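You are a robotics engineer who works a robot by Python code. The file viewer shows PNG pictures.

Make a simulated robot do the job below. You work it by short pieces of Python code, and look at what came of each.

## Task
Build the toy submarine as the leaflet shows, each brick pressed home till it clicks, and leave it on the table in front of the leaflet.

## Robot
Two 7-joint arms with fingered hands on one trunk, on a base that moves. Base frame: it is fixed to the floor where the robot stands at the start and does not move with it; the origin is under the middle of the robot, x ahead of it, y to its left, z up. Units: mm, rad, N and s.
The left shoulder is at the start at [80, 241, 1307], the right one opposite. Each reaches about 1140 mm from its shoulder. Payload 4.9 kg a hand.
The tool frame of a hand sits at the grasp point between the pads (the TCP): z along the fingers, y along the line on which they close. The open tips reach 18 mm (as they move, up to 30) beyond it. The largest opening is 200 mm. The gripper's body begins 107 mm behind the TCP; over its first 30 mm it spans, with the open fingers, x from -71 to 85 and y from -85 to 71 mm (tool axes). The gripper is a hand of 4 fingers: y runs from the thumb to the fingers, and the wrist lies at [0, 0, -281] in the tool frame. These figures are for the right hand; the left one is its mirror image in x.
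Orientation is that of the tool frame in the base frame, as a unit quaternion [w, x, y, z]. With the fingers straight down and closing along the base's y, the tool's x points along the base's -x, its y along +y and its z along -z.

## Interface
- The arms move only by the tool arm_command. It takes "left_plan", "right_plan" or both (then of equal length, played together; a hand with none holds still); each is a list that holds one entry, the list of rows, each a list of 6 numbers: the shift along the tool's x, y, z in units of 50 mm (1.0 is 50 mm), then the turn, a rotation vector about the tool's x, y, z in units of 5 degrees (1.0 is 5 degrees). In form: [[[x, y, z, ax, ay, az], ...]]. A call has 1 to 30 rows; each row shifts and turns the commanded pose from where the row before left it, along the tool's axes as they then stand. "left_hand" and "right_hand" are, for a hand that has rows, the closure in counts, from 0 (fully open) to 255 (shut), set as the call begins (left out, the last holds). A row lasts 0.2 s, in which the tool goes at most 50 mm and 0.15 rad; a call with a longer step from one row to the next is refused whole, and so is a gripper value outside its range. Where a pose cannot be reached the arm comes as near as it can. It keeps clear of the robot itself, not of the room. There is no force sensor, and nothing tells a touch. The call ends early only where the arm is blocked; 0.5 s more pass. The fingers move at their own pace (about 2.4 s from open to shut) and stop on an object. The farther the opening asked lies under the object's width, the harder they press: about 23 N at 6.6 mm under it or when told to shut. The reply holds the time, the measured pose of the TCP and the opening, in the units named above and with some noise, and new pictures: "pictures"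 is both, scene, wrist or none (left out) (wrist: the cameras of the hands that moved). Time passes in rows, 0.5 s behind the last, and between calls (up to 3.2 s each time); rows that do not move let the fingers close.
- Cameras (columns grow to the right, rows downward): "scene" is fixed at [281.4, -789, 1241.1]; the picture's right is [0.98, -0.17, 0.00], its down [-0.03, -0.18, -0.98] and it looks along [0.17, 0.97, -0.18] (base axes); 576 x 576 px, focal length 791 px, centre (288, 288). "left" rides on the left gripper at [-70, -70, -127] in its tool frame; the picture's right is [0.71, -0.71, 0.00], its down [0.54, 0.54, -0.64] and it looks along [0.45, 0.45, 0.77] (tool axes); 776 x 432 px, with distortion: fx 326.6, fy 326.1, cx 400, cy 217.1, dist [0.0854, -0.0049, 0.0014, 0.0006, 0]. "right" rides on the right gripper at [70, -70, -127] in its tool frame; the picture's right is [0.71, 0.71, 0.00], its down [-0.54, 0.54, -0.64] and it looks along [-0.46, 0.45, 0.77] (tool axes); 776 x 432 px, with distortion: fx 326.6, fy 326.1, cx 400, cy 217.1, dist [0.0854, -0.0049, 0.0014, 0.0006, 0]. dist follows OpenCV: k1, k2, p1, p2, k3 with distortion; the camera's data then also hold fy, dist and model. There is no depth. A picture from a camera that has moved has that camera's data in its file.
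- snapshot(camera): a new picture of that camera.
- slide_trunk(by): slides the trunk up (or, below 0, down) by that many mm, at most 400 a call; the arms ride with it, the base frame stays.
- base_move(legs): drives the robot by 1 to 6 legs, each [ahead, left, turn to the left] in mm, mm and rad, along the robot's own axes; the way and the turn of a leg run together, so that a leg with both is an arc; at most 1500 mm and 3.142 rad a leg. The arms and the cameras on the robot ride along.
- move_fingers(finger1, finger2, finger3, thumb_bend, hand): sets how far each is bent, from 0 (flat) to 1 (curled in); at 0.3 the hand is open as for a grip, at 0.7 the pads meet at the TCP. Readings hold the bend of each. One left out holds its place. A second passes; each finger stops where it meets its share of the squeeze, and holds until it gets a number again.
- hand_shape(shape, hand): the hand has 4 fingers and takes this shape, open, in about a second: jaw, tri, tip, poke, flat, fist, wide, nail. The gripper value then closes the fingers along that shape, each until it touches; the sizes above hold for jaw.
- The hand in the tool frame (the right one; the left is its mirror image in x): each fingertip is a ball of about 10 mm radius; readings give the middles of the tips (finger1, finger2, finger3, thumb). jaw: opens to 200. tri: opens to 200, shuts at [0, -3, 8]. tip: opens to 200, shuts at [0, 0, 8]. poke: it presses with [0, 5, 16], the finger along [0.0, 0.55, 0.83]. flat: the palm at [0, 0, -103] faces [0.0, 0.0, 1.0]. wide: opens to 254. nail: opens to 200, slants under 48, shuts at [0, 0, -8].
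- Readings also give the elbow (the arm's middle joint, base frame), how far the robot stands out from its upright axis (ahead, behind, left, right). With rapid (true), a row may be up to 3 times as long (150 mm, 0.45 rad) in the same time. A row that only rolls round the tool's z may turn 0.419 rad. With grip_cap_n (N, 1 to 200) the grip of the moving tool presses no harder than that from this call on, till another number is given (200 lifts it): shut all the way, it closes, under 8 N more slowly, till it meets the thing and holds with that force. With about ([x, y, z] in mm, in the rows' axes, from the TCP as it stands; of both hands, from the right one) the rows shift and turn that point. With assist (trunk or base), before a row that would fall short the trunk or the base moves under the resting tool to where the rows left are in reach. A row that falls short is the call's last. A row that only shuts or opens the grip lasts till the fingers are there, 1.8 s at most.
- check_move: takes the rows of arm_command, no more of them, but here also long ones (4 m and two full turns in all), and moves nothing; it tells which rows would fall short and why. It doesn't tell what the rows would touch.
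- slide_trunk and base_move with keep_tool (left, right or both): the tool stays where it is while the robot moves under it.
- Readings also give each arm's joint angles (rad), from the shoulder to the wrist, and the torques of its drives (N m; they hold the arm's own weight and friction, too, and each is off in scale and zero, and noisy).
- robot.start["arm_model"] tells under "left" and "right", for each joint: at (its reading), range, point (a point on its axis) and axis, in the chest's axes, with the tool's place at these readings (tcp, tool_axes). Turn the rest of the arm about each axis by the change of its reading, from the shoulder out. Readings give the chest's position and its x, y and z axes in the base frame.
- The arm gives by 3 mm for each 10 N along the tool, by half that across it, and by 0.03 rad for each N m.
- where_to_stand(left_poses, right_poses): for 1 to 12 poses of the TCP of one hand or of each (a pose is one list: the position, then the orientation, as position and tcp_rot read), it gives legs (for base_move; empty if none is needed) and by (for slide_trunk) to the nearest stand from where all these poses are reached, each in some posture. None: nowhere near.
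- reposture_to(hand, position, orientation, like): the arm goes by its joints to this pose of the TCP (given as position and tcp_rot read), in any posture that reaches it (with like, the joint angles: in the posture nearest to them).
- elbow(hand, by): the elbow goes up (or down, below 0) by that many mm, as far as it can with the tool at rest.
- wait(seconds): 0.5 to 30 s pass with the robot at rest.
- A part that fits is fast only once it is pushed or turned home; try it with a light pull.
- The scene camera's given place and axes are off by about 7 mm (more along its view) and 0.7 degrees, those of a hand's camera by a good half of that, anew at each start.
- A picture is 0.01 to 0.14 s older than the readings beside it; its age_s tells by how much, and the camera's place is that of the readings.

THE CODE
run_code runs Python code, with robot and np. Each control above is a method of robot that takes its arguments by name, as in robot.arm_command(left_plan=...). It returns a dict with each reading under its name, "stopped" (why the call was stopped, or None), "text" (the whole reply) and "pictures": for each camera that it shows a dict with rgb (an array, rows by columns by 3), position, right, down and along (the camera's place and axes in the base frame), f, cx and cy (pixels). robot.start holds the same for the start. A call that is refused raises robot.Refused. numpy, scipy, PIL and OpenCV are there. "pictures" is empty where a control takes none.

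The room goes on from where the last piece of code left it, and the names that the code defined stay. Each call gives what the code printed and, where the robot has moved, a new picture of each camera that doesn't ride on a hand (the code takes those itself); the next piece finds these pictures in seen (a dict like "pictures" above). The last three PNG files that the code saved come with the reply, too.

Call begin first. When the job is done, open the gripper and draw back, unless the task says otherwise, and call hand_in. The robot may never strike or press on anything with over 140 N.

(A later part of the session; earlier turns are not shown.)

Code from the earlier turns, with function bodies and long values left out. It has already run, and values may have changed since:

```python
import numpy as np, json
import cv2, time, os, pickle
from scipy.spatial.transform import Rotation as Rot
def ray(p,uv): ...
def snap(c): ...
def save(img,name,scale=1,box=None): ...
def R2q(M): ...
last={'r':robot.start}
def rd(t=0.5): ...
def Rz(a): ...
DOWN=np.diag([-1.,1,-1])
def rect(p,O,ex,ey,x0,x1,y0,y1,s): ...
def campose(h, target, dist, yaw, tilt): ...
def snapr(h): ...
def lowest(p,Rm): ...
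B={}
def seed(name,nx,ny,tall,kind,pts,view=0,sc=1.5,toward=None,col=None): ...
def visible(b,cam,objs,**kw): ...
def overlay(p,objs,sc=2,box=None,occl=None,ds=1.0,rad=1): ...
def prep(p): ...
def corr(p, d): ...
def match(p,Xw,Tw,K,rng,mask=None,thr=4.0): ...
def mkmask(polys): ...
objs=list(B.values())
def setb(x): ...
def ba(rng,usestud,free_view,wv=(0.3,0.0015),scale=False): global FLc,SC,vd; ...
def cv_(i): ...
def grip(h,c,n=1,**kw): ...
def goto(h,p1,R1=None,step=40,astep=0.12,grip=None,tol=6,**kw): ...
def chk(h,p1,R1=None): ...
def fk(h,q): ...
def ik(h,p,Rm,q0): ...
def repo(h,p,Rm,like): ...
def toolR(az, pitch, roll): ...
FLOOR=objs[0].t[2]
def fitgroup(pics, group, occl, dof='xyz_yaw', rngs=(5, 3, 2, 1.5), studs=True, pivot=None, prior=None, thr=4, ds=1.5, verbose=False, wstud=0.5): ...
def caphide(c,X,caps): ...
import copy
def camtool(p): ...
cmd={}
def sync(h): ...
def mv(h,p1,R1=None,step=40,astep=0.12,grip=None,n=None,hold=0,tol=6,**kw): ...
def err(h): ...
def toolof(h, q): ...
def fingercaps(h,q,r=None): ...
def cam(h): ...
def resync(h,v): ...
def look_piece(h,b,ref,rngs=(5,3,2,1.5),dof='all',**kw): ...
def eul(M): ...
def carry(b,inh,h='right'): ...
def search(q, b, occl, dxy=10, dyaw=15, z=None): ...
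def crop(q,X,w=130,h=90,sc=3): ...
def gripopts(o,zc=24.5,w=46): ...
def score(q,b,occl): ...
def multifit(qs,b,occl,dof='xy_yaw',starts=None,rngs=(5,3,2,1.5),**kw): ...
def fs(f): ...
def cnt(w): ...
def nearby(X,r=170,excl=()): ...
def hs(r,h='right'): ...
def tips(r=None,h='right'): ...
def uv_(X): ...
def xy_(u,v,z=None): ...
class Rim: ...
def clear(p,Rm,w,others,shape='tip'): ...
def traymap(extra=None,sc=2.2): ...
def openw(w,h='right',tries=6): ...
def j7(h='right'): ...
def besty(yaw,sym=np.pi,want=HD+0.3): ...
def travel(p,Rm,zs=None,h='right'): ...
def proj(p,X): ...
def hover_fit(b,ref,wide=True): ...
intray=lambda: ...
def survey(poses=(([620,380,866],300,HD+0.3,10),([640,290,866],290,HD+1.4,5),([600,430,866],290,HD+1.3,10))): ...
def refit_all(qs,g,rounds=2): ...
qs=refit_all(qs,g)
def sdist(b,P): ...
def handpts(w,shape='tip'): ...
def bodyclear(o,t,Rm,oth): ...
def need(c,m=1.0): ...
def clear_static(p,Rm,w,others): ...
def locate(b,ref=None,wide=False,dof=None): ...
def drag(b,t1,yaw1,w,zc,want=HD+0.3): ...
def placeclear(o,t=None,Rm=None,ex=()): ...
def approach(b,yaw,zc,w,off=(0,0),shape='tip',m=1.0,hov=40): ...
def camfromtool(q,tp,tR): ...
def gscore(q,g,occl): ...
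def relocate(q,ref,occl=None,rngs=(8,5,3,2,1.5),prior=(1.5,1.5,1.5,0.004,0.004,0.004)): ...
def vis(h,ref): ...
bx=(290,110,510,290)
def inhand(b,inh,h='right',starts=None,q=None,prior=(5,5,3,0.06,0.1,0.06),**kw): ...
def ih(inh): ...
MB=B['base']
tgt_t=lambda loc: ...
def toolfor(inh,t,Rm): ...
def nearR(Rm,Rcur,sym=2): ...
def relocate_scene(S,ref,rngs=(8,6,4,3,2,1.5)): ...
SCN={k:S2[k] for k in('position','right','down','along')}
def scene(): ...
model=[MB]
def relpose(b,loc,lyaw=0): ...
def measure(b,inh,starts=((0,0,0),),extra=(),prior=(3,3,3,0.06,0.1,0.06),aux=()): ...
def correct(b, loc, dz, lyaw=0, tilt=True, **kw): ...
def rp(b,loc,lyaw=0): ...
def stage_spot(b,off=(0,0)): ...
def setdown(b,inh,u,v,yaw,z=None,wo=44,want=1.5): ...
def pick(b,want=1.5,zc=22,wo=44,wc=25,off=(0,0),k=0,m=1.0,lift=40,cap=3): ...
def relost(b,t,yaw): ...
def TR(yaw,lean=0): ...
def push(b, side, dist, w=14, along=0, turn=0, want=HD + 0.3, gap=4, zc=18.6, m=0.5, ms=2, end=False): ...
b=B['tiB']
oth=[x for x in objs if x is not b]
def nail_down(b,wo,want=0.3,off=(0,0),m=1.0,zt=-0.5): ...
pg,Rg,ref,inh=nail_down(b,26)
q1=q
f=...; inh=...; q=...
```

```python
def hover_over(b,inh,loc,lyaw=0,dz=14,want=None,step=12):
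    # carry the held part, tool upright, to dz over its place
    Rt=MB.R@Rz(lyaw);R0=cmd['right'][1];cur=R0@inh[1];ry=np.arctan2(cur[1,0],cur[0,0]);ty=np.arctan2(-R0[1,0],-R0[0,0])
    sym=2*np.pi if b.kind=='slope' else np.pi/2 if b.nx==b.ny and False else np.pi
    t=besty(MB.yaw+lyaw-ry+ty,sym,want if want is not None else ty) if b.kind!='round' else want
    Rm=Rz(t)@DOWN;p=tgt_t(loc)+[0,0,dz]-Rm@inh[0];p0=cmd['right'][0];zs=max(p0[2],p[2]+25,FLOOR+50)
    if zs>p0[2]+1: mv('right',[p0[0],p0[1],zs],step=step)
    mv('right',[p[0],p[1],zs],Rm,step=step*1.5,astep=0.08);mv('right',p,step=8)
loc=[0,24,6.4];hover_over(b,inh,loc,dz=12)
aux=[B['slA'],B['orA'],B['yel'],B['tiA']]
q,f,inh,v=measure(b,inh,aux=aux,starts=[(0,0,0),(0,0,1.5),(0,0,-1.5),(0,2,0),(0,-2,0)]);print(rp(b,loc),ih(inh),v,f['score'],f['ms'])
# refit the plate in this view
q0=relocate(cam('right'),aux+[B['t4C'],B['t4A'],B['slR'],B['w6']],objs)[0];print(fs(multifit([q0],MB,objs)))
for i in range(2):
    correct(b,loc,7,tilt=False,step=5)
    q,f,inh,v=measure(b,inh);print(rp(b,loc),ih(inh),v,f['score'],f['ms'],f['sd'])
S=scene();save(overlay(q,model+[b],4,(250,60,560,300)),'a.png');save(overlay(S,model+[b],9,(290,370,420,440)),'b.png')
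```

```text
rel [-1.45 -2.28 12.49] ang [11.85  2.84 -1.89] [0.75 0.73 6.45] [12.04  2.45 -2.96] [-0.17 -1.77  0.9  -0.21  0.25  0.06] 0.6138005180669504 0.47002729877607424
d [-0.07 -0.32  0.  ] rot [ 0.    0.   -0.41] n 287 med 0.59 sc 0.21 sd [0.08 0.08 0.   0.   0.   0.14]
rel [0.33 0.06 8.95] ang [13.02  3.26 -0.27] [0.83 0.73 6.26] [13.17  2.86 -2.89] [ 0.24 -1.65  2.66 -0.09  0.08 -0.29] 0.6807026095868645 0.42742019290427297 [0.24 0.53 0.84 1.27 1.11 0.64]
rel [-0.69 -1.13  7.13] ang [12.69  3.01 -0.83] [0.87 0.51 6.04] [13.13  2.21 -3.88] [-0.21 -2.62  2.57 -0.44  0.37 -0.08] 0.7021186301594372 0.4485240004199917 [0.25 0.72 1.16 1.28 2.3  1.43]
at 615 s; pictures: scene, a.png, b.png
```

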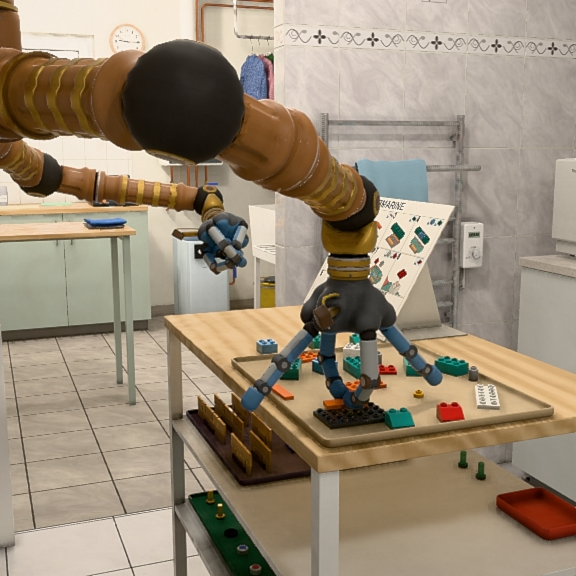

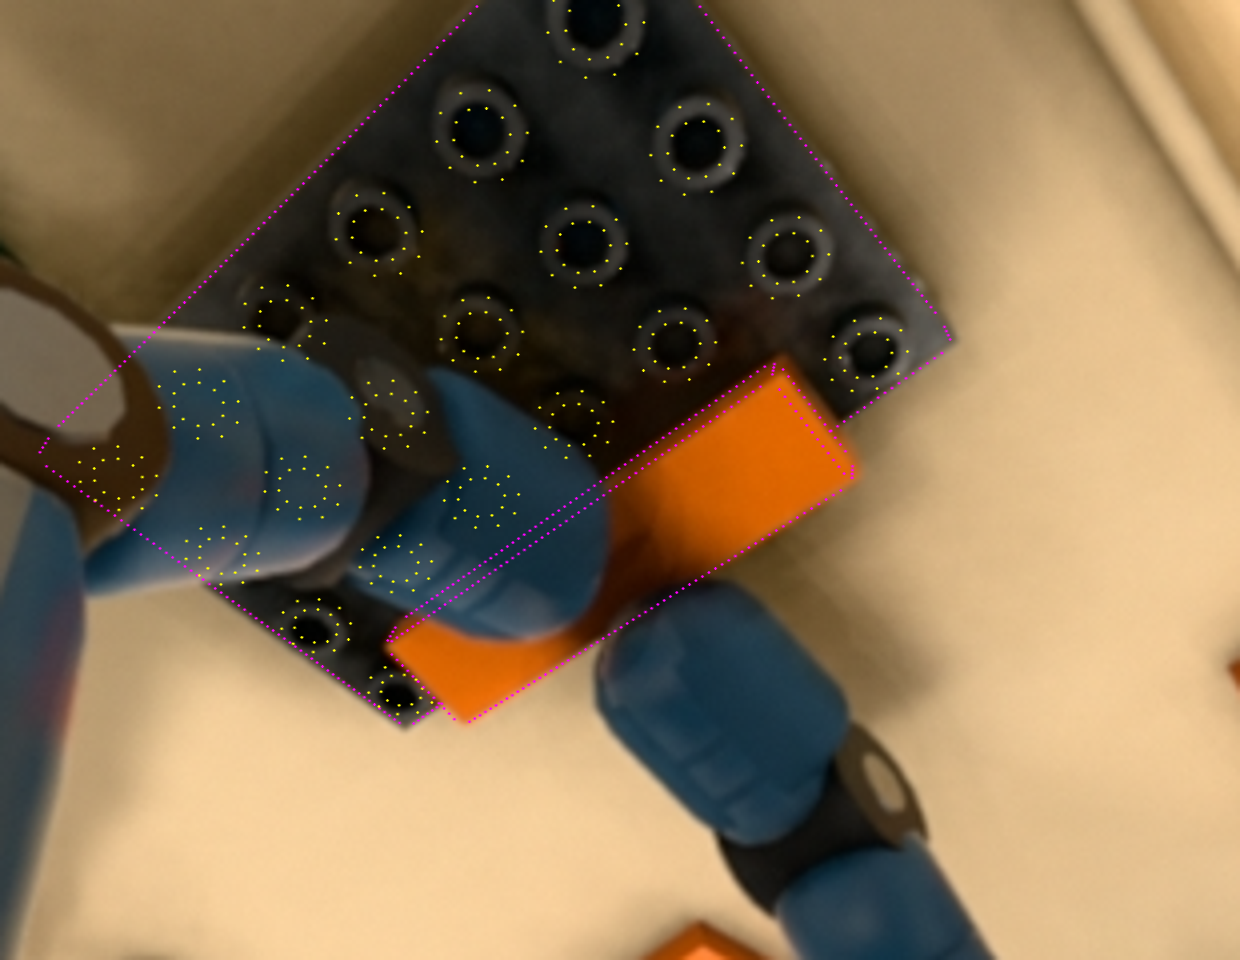

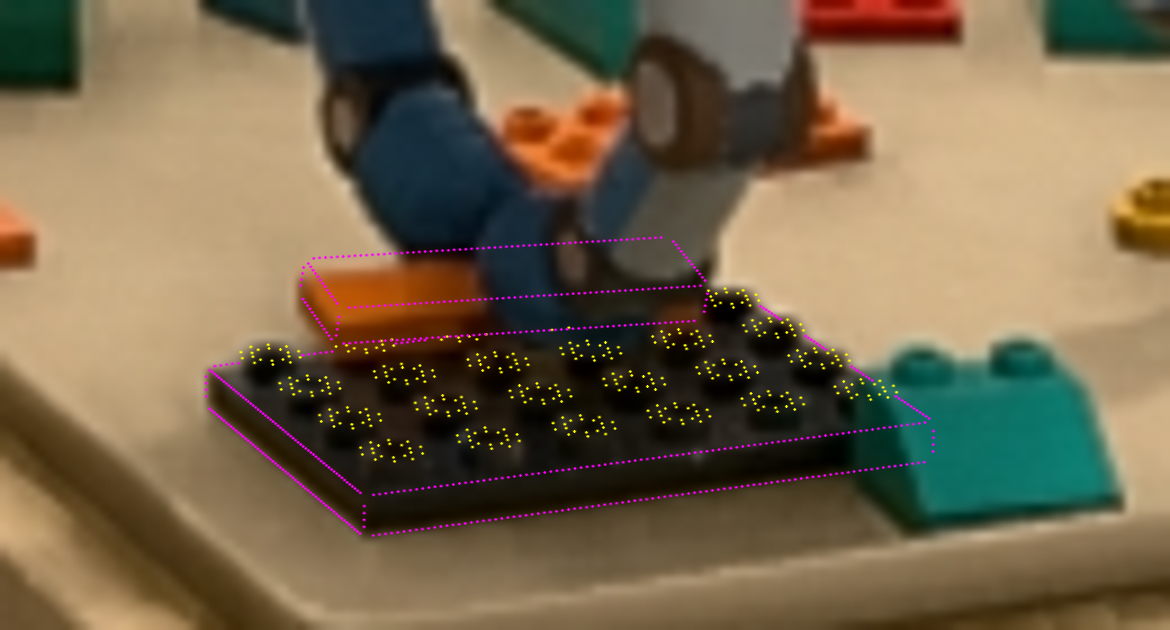

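```python
src4=r'''
from scipy.spatial import cKDTree
def neigh(p,Xw,Tw,Xall,R):
    uv=proj(p,Xw);tv=proj(p,Xw+0.3*Tw)-uv;tv/=np.linalg.norm(tv,axis=1)[:,None]+1e-9;n=np.stack([-tv[:,1],tv[:,0]],1)
    ua=proj(p,Xall);K=min(40,len(ua));dd,ii=cKDTree(ua).query(uv,k=K,distance_upper_bound=R)
    ok=np.isfinite(dd);d=ua[np.where(ok,ii,0)]-uv[:,None,:];dn=(d*n[:,None]).sum(-1);dt=np.abs((d*tv[:,None]).sum(-1))
    ok&=(dt<1.3)&(np.abs(dn)>0.6)
    return np.where(ok&(dn<0),-dn,99).min(1),np.where(ok&(dn>0),dn,99).min(1)
def match2(p,Xw,Tw,K,rng,lo,hi,thr=4.0):
    im=prep(p);uv=proj(p,Xw);tv=proj(p,Xw+0.3*Tw)-uv;tv/=np.linalg.norm(tv,axis=1)[:,None]+1e-9
    n=np.stack([-tv[:,1],tv[:,0]],1);H,W=im.shape[1:]
    ok=(uv[:,0]>rng+2)&(uv[:,0]<W-rng-2)&(uv[:,1]>rng+2)&(uv[:,1]<H-rng-2)
    st=0.25;s=np.arange(-rng-1.5,rng+1.5+1e-6,st);prof=0
    for o in(-0.7,0,0.7):
        P=uv[:,None,:]+s[None,:,None]*n[:,None,:]+o*tv[:,None,:]*(K<2)[:,None,None]-0.5
        prof=prof+np.stack([map_coordinates(im[c],[P[...,1],P[...,0]],order=1,mode='nearest') for c in range(3)],-1)/3
    g=gaussian_filter1d(prof,2.0,axis=1,order=1,mode='nearest')/st
    lum=g.mean(-1,keepdims=True);g=np.sqrt((lum[...,0]**2)+3*((g-lum)**2).mean(-1))
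    pk=np.zeros_like(g,bool);pk[:,1:-1]=(g[:,1:-1]>g[:,:-2])&(g[:,1:-1]>=g[:,2:]);pk&=(s[None]>=-lo[:,None])&(s[None]<=hi[:,None])
    sc=np.where(pk,g*np.exp(-0.5*(s/(0.8*rng))**2)[None],0);i=np.clip(sc.argmax(1),1,len(s)-2);r=np.arange(len(i))
    a,b,c=g[r,i-1],g[r,i],g[r,i+1];off=s[i]+st*np.clip(0.5*(a-c)/(a-2*b+c-1e-9),-1,1)
    ok&=(sc[r,i]>0)&(b>thr)
    return uv+off[:,None]*n,n,ok,b
def gather(p,group,occl,rng,ds,studs,thr):
    Xs=[];Ts=[];Ks=[];Xa=[]
    for b in group:
        u=proj(p,b.t)[0]
        if u[0]<-150 or u[0]>930 or u[1]<-150 or u[1]>590: continue
        X,T,K=visible(b,p['position'],occl,ds=ds,studs=studs and rng<3.1);Xs.append(X@b.R.T+b.t);Ts.append(T@b.R.T);Ks.append(K)
        X,T,K=visible(b,p['position'],occl,ds=0.7,studs=False);Xa.append(X@b.R.T+b.t)
    if not Xs: return None
    Xs,Ts,Ks,Xa=np.vstack(Xs),np.vstack(Ts),np.concatenate(Ks),np.vstack(Xa)
    k=Ks!=2 if rng>2.1 else np.ones(len(Ks),bool)
    if 'caps' in p: k&=~caphide(p['position'],Xs,p['caps'])
    Xs,Ts,Ks=Xs[k],Ts[k],Ks[k]
    if len(Xs)==0 or len(Xa)<2: return None
    dl,dh=neigh(p,Xs,Ts,Xa,2*rng+2);dm=np.minimum(dl,dh);cr=Ks==1
    lo=np.where(cr|(rng<2.1),np.minimum(rng,np.maximum(dl/2,1)),rng);hi=np.where(cr|(rng<2.1),np.minimum(rng,np.maximum(dh/2,1)),rng)
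    m,n,ok,g=match2(p,Xs,Ts,Ks,rng,lo,hi,thr)
    ok&=~(cr&(dm<max(3.0,rng*1.2)))
    w=np.where(Ks>=2,0.6,1)*np.minimum(g/10,1)*np.where((Ks==0)&(dm<2.5),0.4,1)
    return p,Xs[ok],m[ok],n[ok],w[ok],Ks[ok]
def fitgroup(pics,group,occl,dof='xyz_yaw',rngs=(5,3,2,1.5),studs=True,pivot=None,prior=None,thr=3,ds=1.5):
    piv=np.array(pivot if pivot is not None else np.mean([b.t+b.R[:,2]*b.h/2 for b in group],0))
    free={'xy_yaw':[0,1,5],'xyz_yaw':[0,1,2,5],'all':[0,1,2,3,4,5],'xyz':[0,1,2],'xy':[0,1],'z':[2],'z_tilt':[2,3,4]}[dof]
    tot=np.zeros(6);pw=np.array([1e-3]*3+[1e-1]*3) if prior is None else 1/np.array(prior,float)**2
    r=np.zeros(0);H=np.diag(pw[free])
    for rng in rngs:
        D=[d for d in(gather(p,group,occl,rng,ds,studs,thr) for p in pics) if d is not None and len(d[1])]
        if not D: continue
        def res(x):
            M=Rot.from_rotvec(x[3:]).as_matrix()
            return np.concatenate([((proj(p,(X-piv)@M.T+piv+x[:3])-m)*n).sum(1) for p,X,m,n,w,K in D])
        w0=np.concatenate([d[4]*d[0].get('w',1) for d in D]);x=np.zeros(6);sg=max(0.45,rng/3)
        r=res(x);J=np.zeros((len(r),len(free)))
        for j,k in enumerate(free):
            e=1e-3 if k<3 else 1e-5;y=x.copy();y[k]+=e;J[:,j]=(res(y)-r)/e
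        for it in range(8):
            w=w0/(1+(r/sg)**2)/sg**2/4
            H=J.T@(J*w[:,None])+np.diag(pw[free]);x[free]-=np.linalg.solve(H,J.T@(w*r)+(pw*(tot+x))[free]);r=res(x)
        M=Rot.from_rotvec(x[3:]).as_matrix()
        for b in group: b.t=M@(b.t-piv)+piv+x[:3];b.R=M@b.R
        piv=piv+x[:3];tot+=x
    sd=np.zeros(6);sd[free]=np.sqrt(np.diag(np.linalg.inv(H)))
    return dict(d=tot[:3],rot=np.degrees(tot[3:]),n=len(r),med=float(np.median(np.abs(r))) if len(r) else 9,sd=np.concatenate([sd[:3],np.degrees(sd[3:])]))
'''
open('bm.py','a').write(src4);exec(src4)
# stud and gap sizes from the survey views
g=[B[n] for n in('orA','w6','t4C','t4B','red','blB','t4A','orB','slA','slR','tiA')]
G0=dict(G)
def resid(qq,K0):
    out=[]
    for p in qq:
        d=gather(p,g,objs,1.5,1.5,True,4)
        r=((proj(p,d[1])-d[2])*d[3]).sum(1);k=np.isin(d[5],K0);out.append(r[k])
    r=np.concatenate(out);return np.exp(-r*r/0.4).sum()
for key,vals,K0 in(('gap',(0,0.1,0.2,0.3,0.4),[0]),('sh',(3.0,3.4,3.8,4.2,4.6),[2,3]),('sr',(4.4,4.6,4.8,5.0),[2]),('si',(2.6,2.8,3.0,3.2,3.4),[3]),('HP',(6.0,6.2,6.4,6.6),[0,1]),('HB',(18.8,19,19.2,19.4),[0,1]),('lip',(2,2.7,3.4,4.1,4.8),[0,1])):
    o=[]
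    for x in vals: G[key]=x;o.append(round(resid(qs,K0)))
    G.update(G0);print(key,vals,o)
```

```text
gap (0, 0.1, 0.2, 0.3, 0.4) [1700, 1858, 1976, 1986, 1941]
sh (3.0, 3.4, 3.8, 4.2, 4.6) [1046, 1195, 1344, 1390, 1309]
sr (4.4, 4.6, 4.8, 5.0) [669, 672, 608, 499]
si (2.6, 2.8, 3.0, 3.2, 3.4) [660, 702, 665, 580, 508]
HP (6.0, 6.2, 6.4, 6.6) [2614, 2628, 2617, 2601]
HB (18.8, 19, 19.2, 19.4) [2653, 2657, 2617, 2542]
lip (2, 2.7, 3.4, 4.1, 4.8) [2609, 2611, 2617, 2624, 2626]
at 615 s; pictures: none, as the robot has not moved
```

```python
G.update(sh=4.05,sr=4.55,si=2.8,gap=0.25,lip=4.0)
stat=[o for o in objs if o is not b]
q0,f0=relocate(cam('right'),[o for o in stat if o is not MB and o.name!='w2'],objs);print(fs(f0));print(fs(multifit([q0],MB,objs)))
def scene():
    S=dict(snap('scene'));S.update(SCN);S['hand']='scene';return S
S=scene();S['caps']=q0['caps'];S2,f=relocate_scene(S,[o for o in stat if o.name!='w2'],rngs=(3,2,1.5));print(fs(f));SCN={k:S2[k] for k in('position','right','down','along')}
def measure(b,inh,starts=((0,0,0),),extra=(),prior=(3,3,3,0.1,0.1,0.06),aux=(),useS=False):
    q,f0=relocate(cam('right'),model+list(aux),model+[b]);tp,tR=toolof('right',q);extra=list(extra)
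    if useS: S=scene();S['caps']=q['caps'];extra.append(S);last['S']=S
    b.t=tp+tR@inh[0];b.R=tR@inh[1]
    f=multifit([q]+extra,b,model+[b],'all',starts=[tR@np.array(s,float) for s in starts],prior=prior,rngs=(4,2.5,1.5,1.5))
    v=np.concatenate([tp-cmd['right'][0],np.degrees(Rot.from_matrix(tR@cmd['right'][1].T).as_rotvec())])
    f['ms']=f0['score']
    return q,f,(tR.T@(b.t-tp),tR.T@b.R),v
for us in(False,True):
    q,f,inh,v=measure(b,inh,aux=aux,useS=us,starts=[(0,0,0),(1,0,0),(0,0,1.5)]);print(rp(b,loc),ih(inh),v,f['score'],f['ms'],f['sd'])
save(overlay(q,model+[b],4,(250,60,560,300)),'a.png');save(overlay(last['S'],model+[b],9,(290,370,420,440)),'b.png')
```

```text
d [0.58 0.07 0.36] rot [-0.08  0.01  0.07] n 1137 med 0.39 sc 0.54 sd [0.11 0.08 0.11 0.04 0.04 0.03]
d [-0.44  0.76  0.  ] rot [0.   0.   1.16] n 287 med 0.66 sc 0.21 sd [0.07 0.08 0.   0.   0.   0.13]
d [ 1.94 -2.99 -1.29] rot [0.12 0.08 0.08] n 1062 med 0.33 sc 0.00 sd [1.18 0.97 1.15 0.04 0.05 0.05]
rel [ 0.22 -0.98  5.59] ang [12.79  2.87 -1.69] [1.12 0.18 5.43] [13.14  2.33 -3.8 ] [-0.09 -1.27  0.42 -0.35  0.23  0.12] 0.700497000115331 0.5347195029700578 [0.29 0.81 1.29 1.54 2.78 1.75]
rel [ 0.4  -0.19  4.24] ang [13.14  3.82 -1.18] [0.91 0.97 6.76] [13.49  3.27 -3.28] [-0.09 -1.27  0.4  -0.34  0.23  0.12] 0.6109983236484392 0.5441814118292236 [0.17 0.25 0.35 1.25 0.93 0.68]
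at 615 s; pictures: a.png, b.png
```

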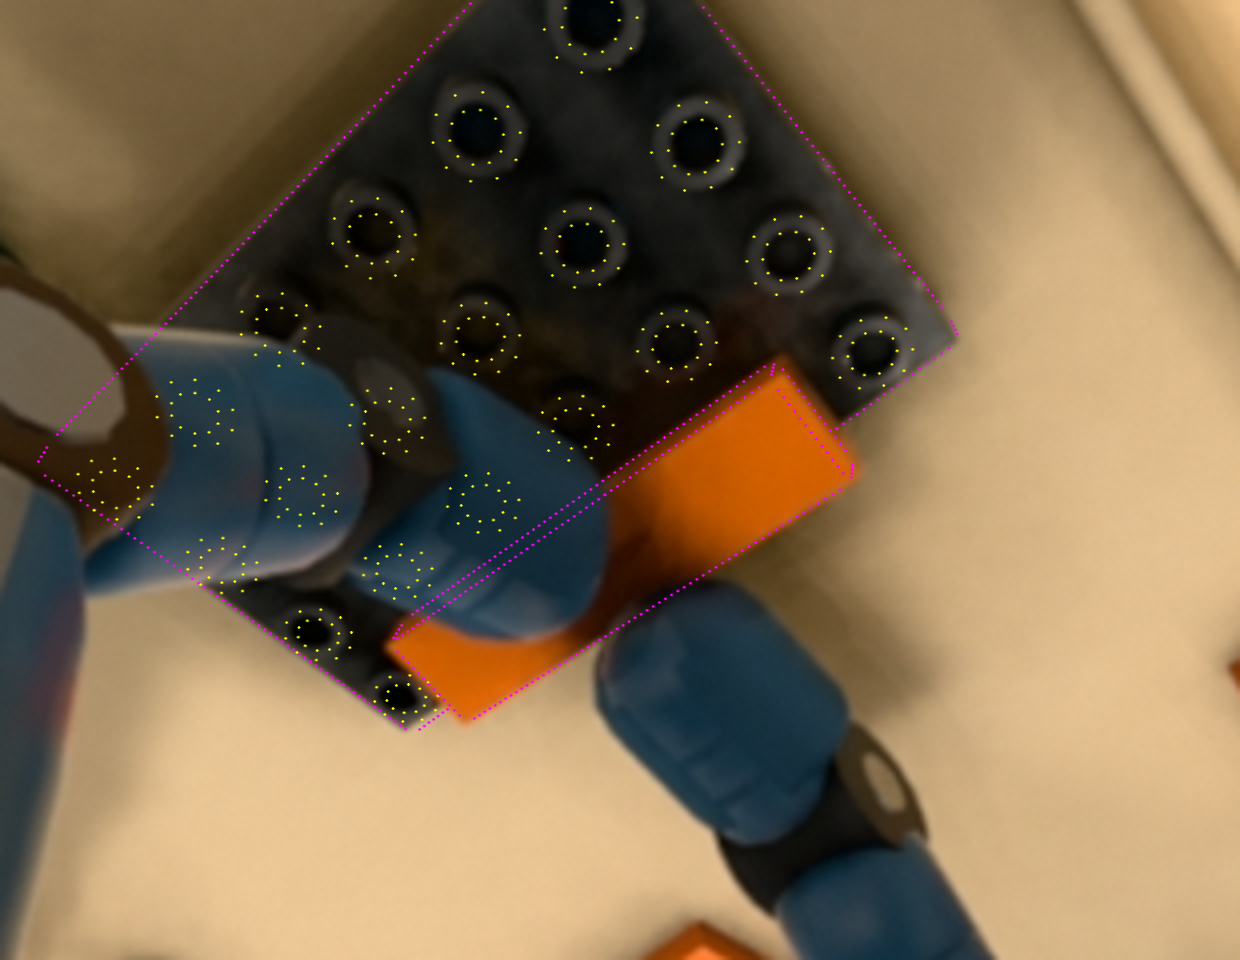

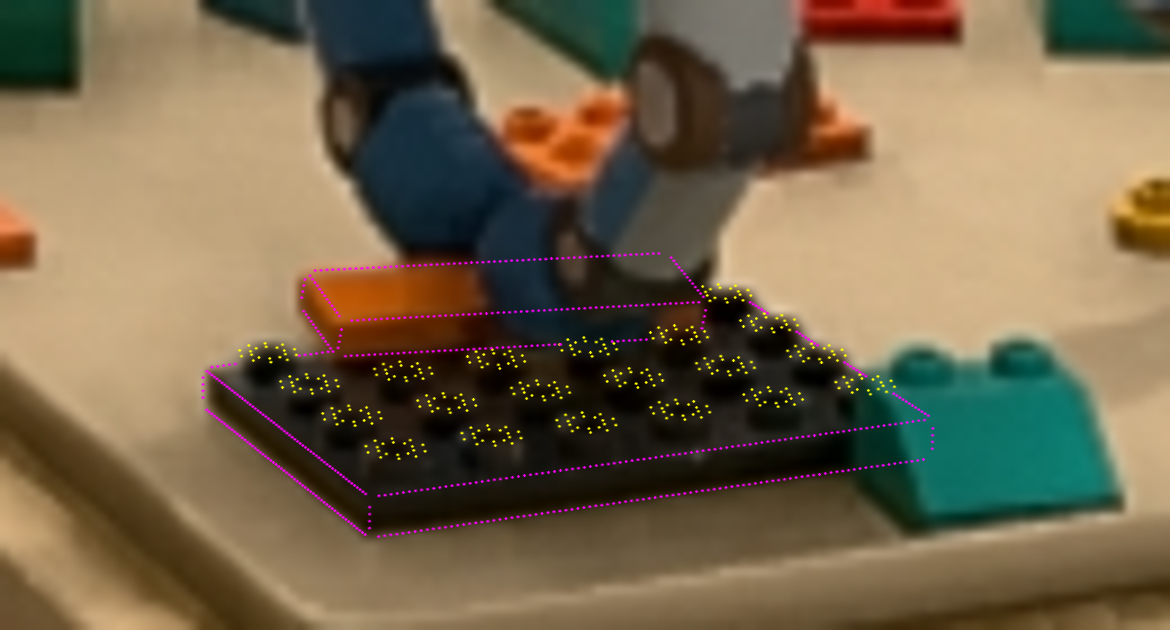

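```python
q=cam('right');bb=copy.deepcopy(MB);qq=camfromtool(q,*cmd['right'])
def gam(p,g=0.55):
    p=dict(p);p['rgb']=(255*(p['rgb']/255.)**g).astype(np.uint8);return p
f=multifit([qq],bb,[bb,b],'all',starts=[(0,0,0),(1,0,0),(0,1,0),(0,-1,0),(-1,0,0),(0,0,0,0,0,1),(0,0,0,0,0,-1)]);print(fs(f),bb.t-MB.t,eul(bb.R),eul(MB.R))
box=(250,20,510,260);im=overlay(gam(qq),[bb],5,box,occl=[bb,b])
d=gather(qq,[bb],[bb,b],1.5,1.5,True,3)
for u in d[2]: cv2.circle(im,tuple(((u-box[:2])*5).astype(int)),2,(0,255,0),-1)
save(im,'a.png')
```

```text
d [0.59 1.26 0.22] rot [-2.6  -1.59 -1.12] n 229 med 0.30 sc 0.18 sd [0.08 0.12 0.54 0.51 0.66 0.15] [0.59 1.26 0.22] [-2.86 -1.07 10.33] [ 0.    0.   11.43]
at 615 s; pictures: a.png
```

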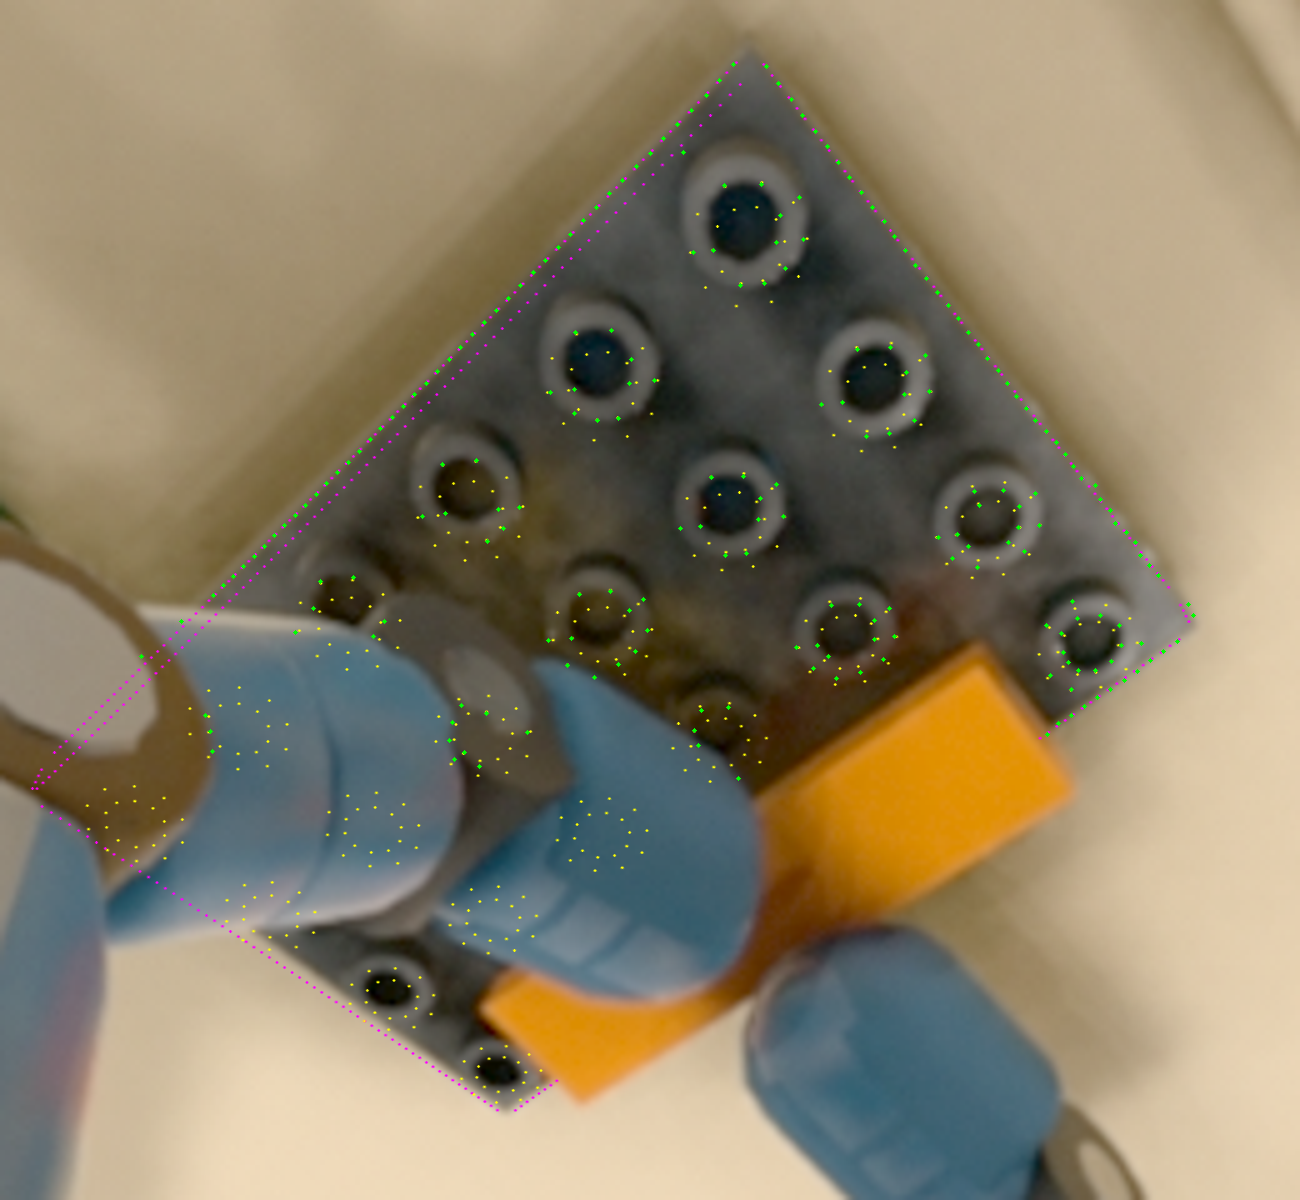

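```python
def fingercaps(h,q,r=None):
    r=r or last['r'];tp,tR=toolof(h,q);C=[]
    for tip in np.array(r[h+'_fingertips']):
        o=np.array([tip[0],tip[1],0.]);rad=np.linalg.norm(o);o=o/(rad+1e-9)
        if rad<80:
            a=np.clip((8-tip[2])/16.5,0,1);j=tip+o*(8+13*a)+[0,0,-22.3+13*a];kn=j+o*(28-max(rad-35,0)*0.25)+[0,0,-37.5]
            path=[(tip,12.8),(j,12.0),(kn,12.5),(o*52+[0,0,-120],14)]
        else: path=[(tip,13),(o*52+[0,0,-120],15)]
        for (a,ra),(b_,rb) in zip(path[:-1],path[1:]):
            n=int(np.linalg.norm(b_-a)/5)+1
            for u in np.arange(n)/n: C.append(list(tp+tR@(a+u*(b_-a)))+[ra+u*(rb-ra)])
    return np.array(C)
def showcaps(q,im,sc,box):
    for c in q['caps']:
        d=np.linalg.norm(c[:3]-q['position']);u=proj(q,c[:3])[0]
        if u[0]>-1000 and d>60: cv2.circle(im,tuple(((u-box[:2])*sc).astype(int)),int(c[3]/d*327*sc),(0,255,0),1)
    return im
def multifit(qs,b,occl,dof='xy_yaw',starts=None,rngs=(5,3,2,1.5),**kw):
    starts=starts if starts is not None else [(0,0,0),(2,0,0),(-2,0,0),(0,2,0),(0,-2,0)]
    t0,R0=b.t.copy(),b.R.copy();best=None
    jobs=[(s,rngs) for s in starts]+[((0,0,0),(3,2.5,2,1.5,1.5))]
    for s,rg in jobs:
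        b.t=t0+s[:3];b.R=R0.copy() if len(s)==3 else Rot.from_rotvec(np.radians(s[3:])).as_matrix()@R0
        try: f=fitgroup(qs,[b],occl,dof,rngs=rg,**kw)
        except np.linalg.LinAlgError: continue
        sc=np.mean([score(q,b,occl) for q in qs])
        if best is None or sc>best[0]: best=(sc,b.t.copy(),b.R.copy(),f)
    b.t,b.R=best[1],best[2];f=best[3];f['d']=b.t-t0;f['rot']=np.degrees(Rot.from_matrix(b.R@R0.T).as_rotvec());f['score']=best[0];return f
q0,f0=relocate(cam('right'),[o for o in stat if o is not MB and o.name!='w2'],objs);print(fs(f0));print(fs(multifit([q0],MB,objs)),MB.t,np.degrees(MB.yaw))
for us in(False,True):
    q,f,inh,v=measure(b,inh,aux=aux,useS=us,starts=[(0,0,0),(1,0,0),(0,0,1.5)]);print(rp(b,loc),ih(inh),v,f['score'],f['ms'],f['sd'])
box=(250,20,510,280);save(showcaps(q,overlay(gam(q),model+[b],5,box),5,box),'a.png');save(overlay(last['S'],model+[b],9,(290,370,420,440)),'b.png')
```

```text
d [0.58 0.12 0.31] rot [-0.08  0.    0.07] n 1332 med 0.40 sc 0.56 sd [0.1  0.08 0.11 0.04 0.03 0.03]
d [-0.03 -0.24  0.  ] rot [ 0.    0.   -0.26] n 327 med 0.62 sc 0.28 sd [0.07 0.08 0.   0.   0.   0.13] [553.62 235.76 866.47] 11.169336637215594
rel [ 0.19 -0.65  5.38] ang [12.72  3.4  -1.18] [1.15 0.29 5.62] [13.07  2.85 -3.55] [-0.06 -1.27  0.41 -0.33  0.22  0.12] 0.7266268063211073 0.5630255037224132 [0.25 0.54 0.85 1.43 0.95 0.54]
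rel [ 0.51 -0.2   4.59] ang [12.89  2.67 -1.44] [0.81 0.74 6.41] [13.23  2.11 -3.82] [-0.05 -1.27  0.41 -0.33  0.23  0.12] 0.6315316158790709 0.5659319919734143 [0.15 0.19 0.25 1.19 0.53 0.37]
at 615 s; pictures: a.png, b.png
```

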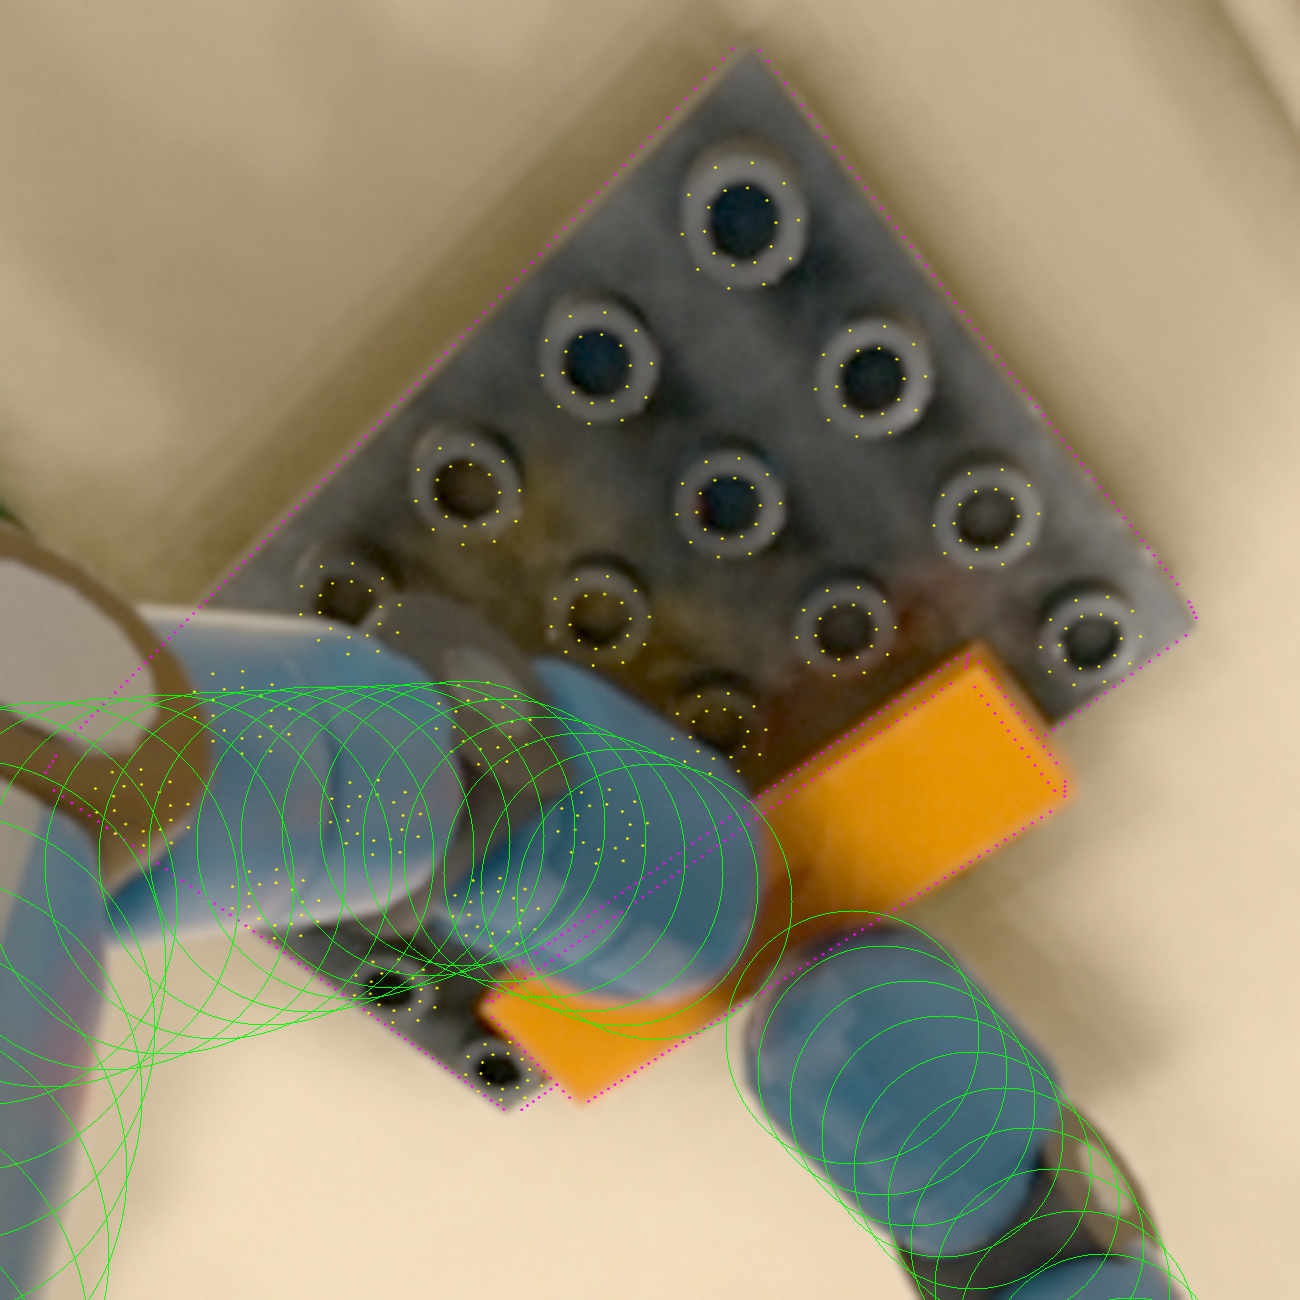

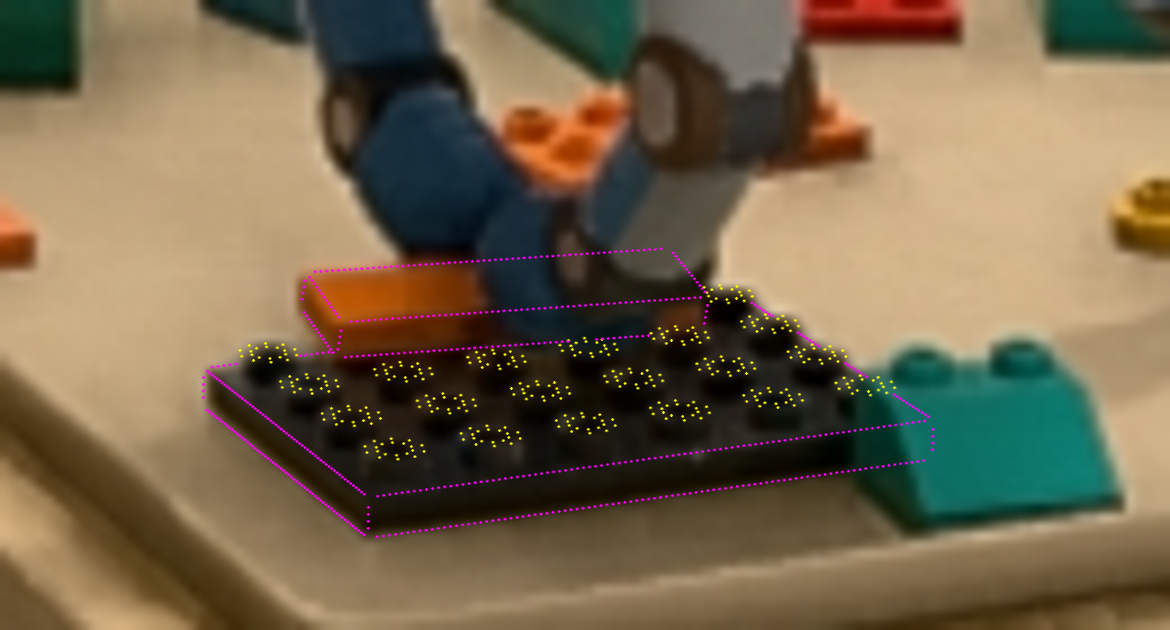

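```python
tp,tR=toolof('right',q)
def ontool(q,uv,x):
    tp,tR=toolof(q['hand'],q);v=ray(q,uv)@tR;c=tR.T@(q['position']-tp);t=(x-c[0])/v[:,0];return c+v*t[:,None]
print(tips());print('thumb joint, knuckle (side discs)',ontool(q,[(250+482/5,20+688/5),(250+65/5,20+655/5)],11))
print('finger2 joint disc',ontool(q,[(250+1108/5,20+1180/5)],10))
GAM=[1.0]
def match2(p,Xw,Tw,K,rng,lo,hi,thr=4.0):
    im=prep(p);uv=proj(p,Xw);tv=proj(p,Xw+0.3*Tw)-uv;tv/=np.linalg.norm(tv,axis=1)[:,None]+1e-9
    gm=p.get('gam',GAM[0]);key='lin%.2f'%gm
    if key not in p.setdefault('cache',{}): p['cache'][key]=np.stack([gaussian_filter((p['rgb'][...,i]/255.)**gm,0.5) for i in range(3)],0)
    li=p['cache'][key]
    n=np.stack([-tv[:,1],tv[:,0]],1);H,W=im.shape[1:]
    ok=(uv[:,0]>rng+2)&(uv[:,0]<W-rng-2)&(uv[:,1]>rng+2)&(uv[:,1]<H-rng-2)
    st=0.25;s=np.arange(-rng-2.5,rng+2.5+1e-6,st);out=[]
    for src_ in((im,li) if rng<2.1 else (im,)):
        prof=0
        for o in(-0.7,0,0.7):
            P=uv[:,None,:]+s[None,:,None]*n[:,None,:]+o*tv[:,None,:]*(K<2)[:,None,None]-0.5
            prof=prof+np.stack([map_coordinates(src_[c],[P[...,1],P[...,0]],order=1,mode='nearest') for c in range(3)],-1)/3
        g=gaussian_filter1d(prof,2.0,axis=1,order=1,mode='nearest')/st
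        lum=g.mean(-1,keepdims=True);out.append(np.sqrt((lum[...,0]**2)+3*((g-lum)**2).mean(-1)))
    g=out[0];gl=out[-1]
    pk=np.zeros_like(g,bool);pk[:,1:-1]=(gl[:,1:-1]>gl[:,:-2])&(gl[:,1:-1]>=gl[:,2:]);pk&=(s[None]>=-lo[:,None])&(s[None]<=hi[:,None])
    sc=np.where(pk,g*np.exp(-0.5*(s/(0.8*rng))**2)[None],0);i=np.clip(sc.argmax(1),1,len(s)-2);r=np.arange(len(i))
    a,b,c=gl[r,i-1],gl[r,i],gl[r,i+1];off=s[i]+st*np.clip(0.5*(a-c)/(a-2*b+c-1e-12),-1,1)
    ok&=(sc[r,i]>0)&(g[r,i]>thr)
    return uv+off[:,None]*n,n,ok,g[r,i]
def bias(pics,o):
    out=[]
    for p in pics:
        d=gather(p,[o],[o],1.5,1.5,False,8)
        if d is None: continue
        k=d[5]==0;uv=proj(p,d[1]);c=proj(p,o.t+[0,0,o.h/2])[0];r=((d[2]-uv)*d[3]).sum(1)*np.sign(((uv-c)*d[3]).sum(1));out.append(r[k])
    return np.median(np.concatenate(out))
old=pickle.loads(pickle.dumps({n:B[n] for n in('w6','orA','t4C','red','blB')})) if False else {n:copy.deepcopy(B[n]) for n in('w6','orA','t4C','red','blB')}
bo=copy.deepcopy(MB);bo.t=np.array([613.87-3.04+0.9,270.16-0.8+0.2,FLOOR]);bo.R=Rz(np.radians(29.7));multifit(qs,bo,[bo]);old['base']=bo
for gm in(1.0,1.5,2.2):
    GAM[0]=gm;print(gm,{n:round(float(bias(qs,o)),2) for n,o in old.items()})
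```

```text
614.9 w6.3 | 13.3,-7.5  -13.0,-8.8 | side 146,-13 -146,-13
thumb joint, knuckle (side discs) [[ 11.   -40.93 -18.2 ]
 [ 11.   -66.24 -46.54]]
finger2 joint disc [[ 10.    41.4  -14.16]]
1.0 {'w6': 0.2, 'orA': -0.05, 't4C': -0.14, 'red': -0.32, 'blB': 0.2, 'base': 0.09}
1.5 {'w6': 0.12, 'orA': 0.14, 't4C': 0.11, 'red': -0.01, 'blB': 0.14, 'base': 0.17}
2.2 {'w6': 0.03, 'orA': 0.16, 't4C': 0.34, 'red': 0.23, 'blB': 0.17, 'base': 0.31}
at 615 s; pictures: none, as the robot has not moved
```

```python
GAM[0]=1.5;G['gap']=0.18
def fingercaps(h,q,r=None):
    r=r or last['r'];tp,tR=toolof(h,q);C=[]
    for tip in np.array(r[h+'_fingertips']):
        o=np.array([tip[0],tip[1],0.]);rad=np.linalg.norm(o);o=o/(rad+1e-9)
        if rad<80:
            a=np.clip((8-tip[2])/16.5,0,1);j=tip+o*(14+14*a)+[0,0,-24+16*a];kn=j+o*(25-max(rad-25,0)*0.2)+[0,0,-30]
            path=[(tip,12.3),(j,12.0),(kn,12.5),(o*52+[0,0,-120],14)]
        else: path=[(tip,13),(o*52+[0,0,-120],15)]
        for (a,ra),(b_,rb) in zip(path[:-1],path[1:]):
            n=int(np.linalg.norm(b_-a)/5)+1
            for u in np.arange(n)/n: C.append(list(tp+tR@(a+u*(b_-a)))+[ra+u*(rb-ra)])
    return np.array(C)
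q0,f0=relocate(cam('right'),[o for o in stat if o is not MB and o.name!='w2'],objs);print(fs(f0));print(fs(multifit([q0],MB,objs)),MB.t,np.degrees(MB.yaw))
bb=copy.deepcopy(MB);print(fs(multifit([q0],bb,[bb,b],'all')))
for us in(False,True):
    q,f,inh,v=measure(b,inh,aux=aux,useS=us,starts=[(0,0,0),(1,0,0),(0,0,1.5)]);print(rp(b,loc),ih(inh),v,f['score'],f['ms'],f['sd'])
save(showcaps(q,overlay(gam(q),model+[b],5,box),5,box),'a.png')
```

```text
d [ 0.12  1.36 -0.5 ] rot [ 0.3  -0.3  -0.08] n 1321 med 0.32 sc 0.56 sd [0.11 0.08 0.11 0.04 0.03 0.03]
d [ 0.02 -0.06  0.  ] rot [ 0.    0.   -0.18] n 324 med 0.60 sc 0.31 sd [0.06 0.09 0.   0.   0.   0.14] [553.64 235.7  866.47] 10.98883229668902
d [ 0.7   1.03 -2.14] rot [ 1.78 -0.72 -0.48] n 326 med 0.31 sc 0.38 sd [0.07 0.09 0.23 0.41 0.24 0.12]
rel [0.79 0.38 3.94] ang [13.04  2.38 -1.36] [0.38 1.27 7.14] [13.38  1.79 -3.88] [-0.09 -1.3   0.49 -0.35  0.24  0.09] 0.6843514387071572 0.5861125425739893 [0.24 0.54 0.86 1.41 1.01 0.57]
rel [0.57 0.1  4.43] ang [12.93  2.93 -1.17] [0.61 1.   6.68] [13.3   2.33 -3.69] [-0.1  -1.31  0.51 -0.36  0.25  0.09] 0.6382486350815378 0.5887473183246865 [0.15 0.18 0.25 1.15 0.51 0.36]
at 615 s; pictures: a.png
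```

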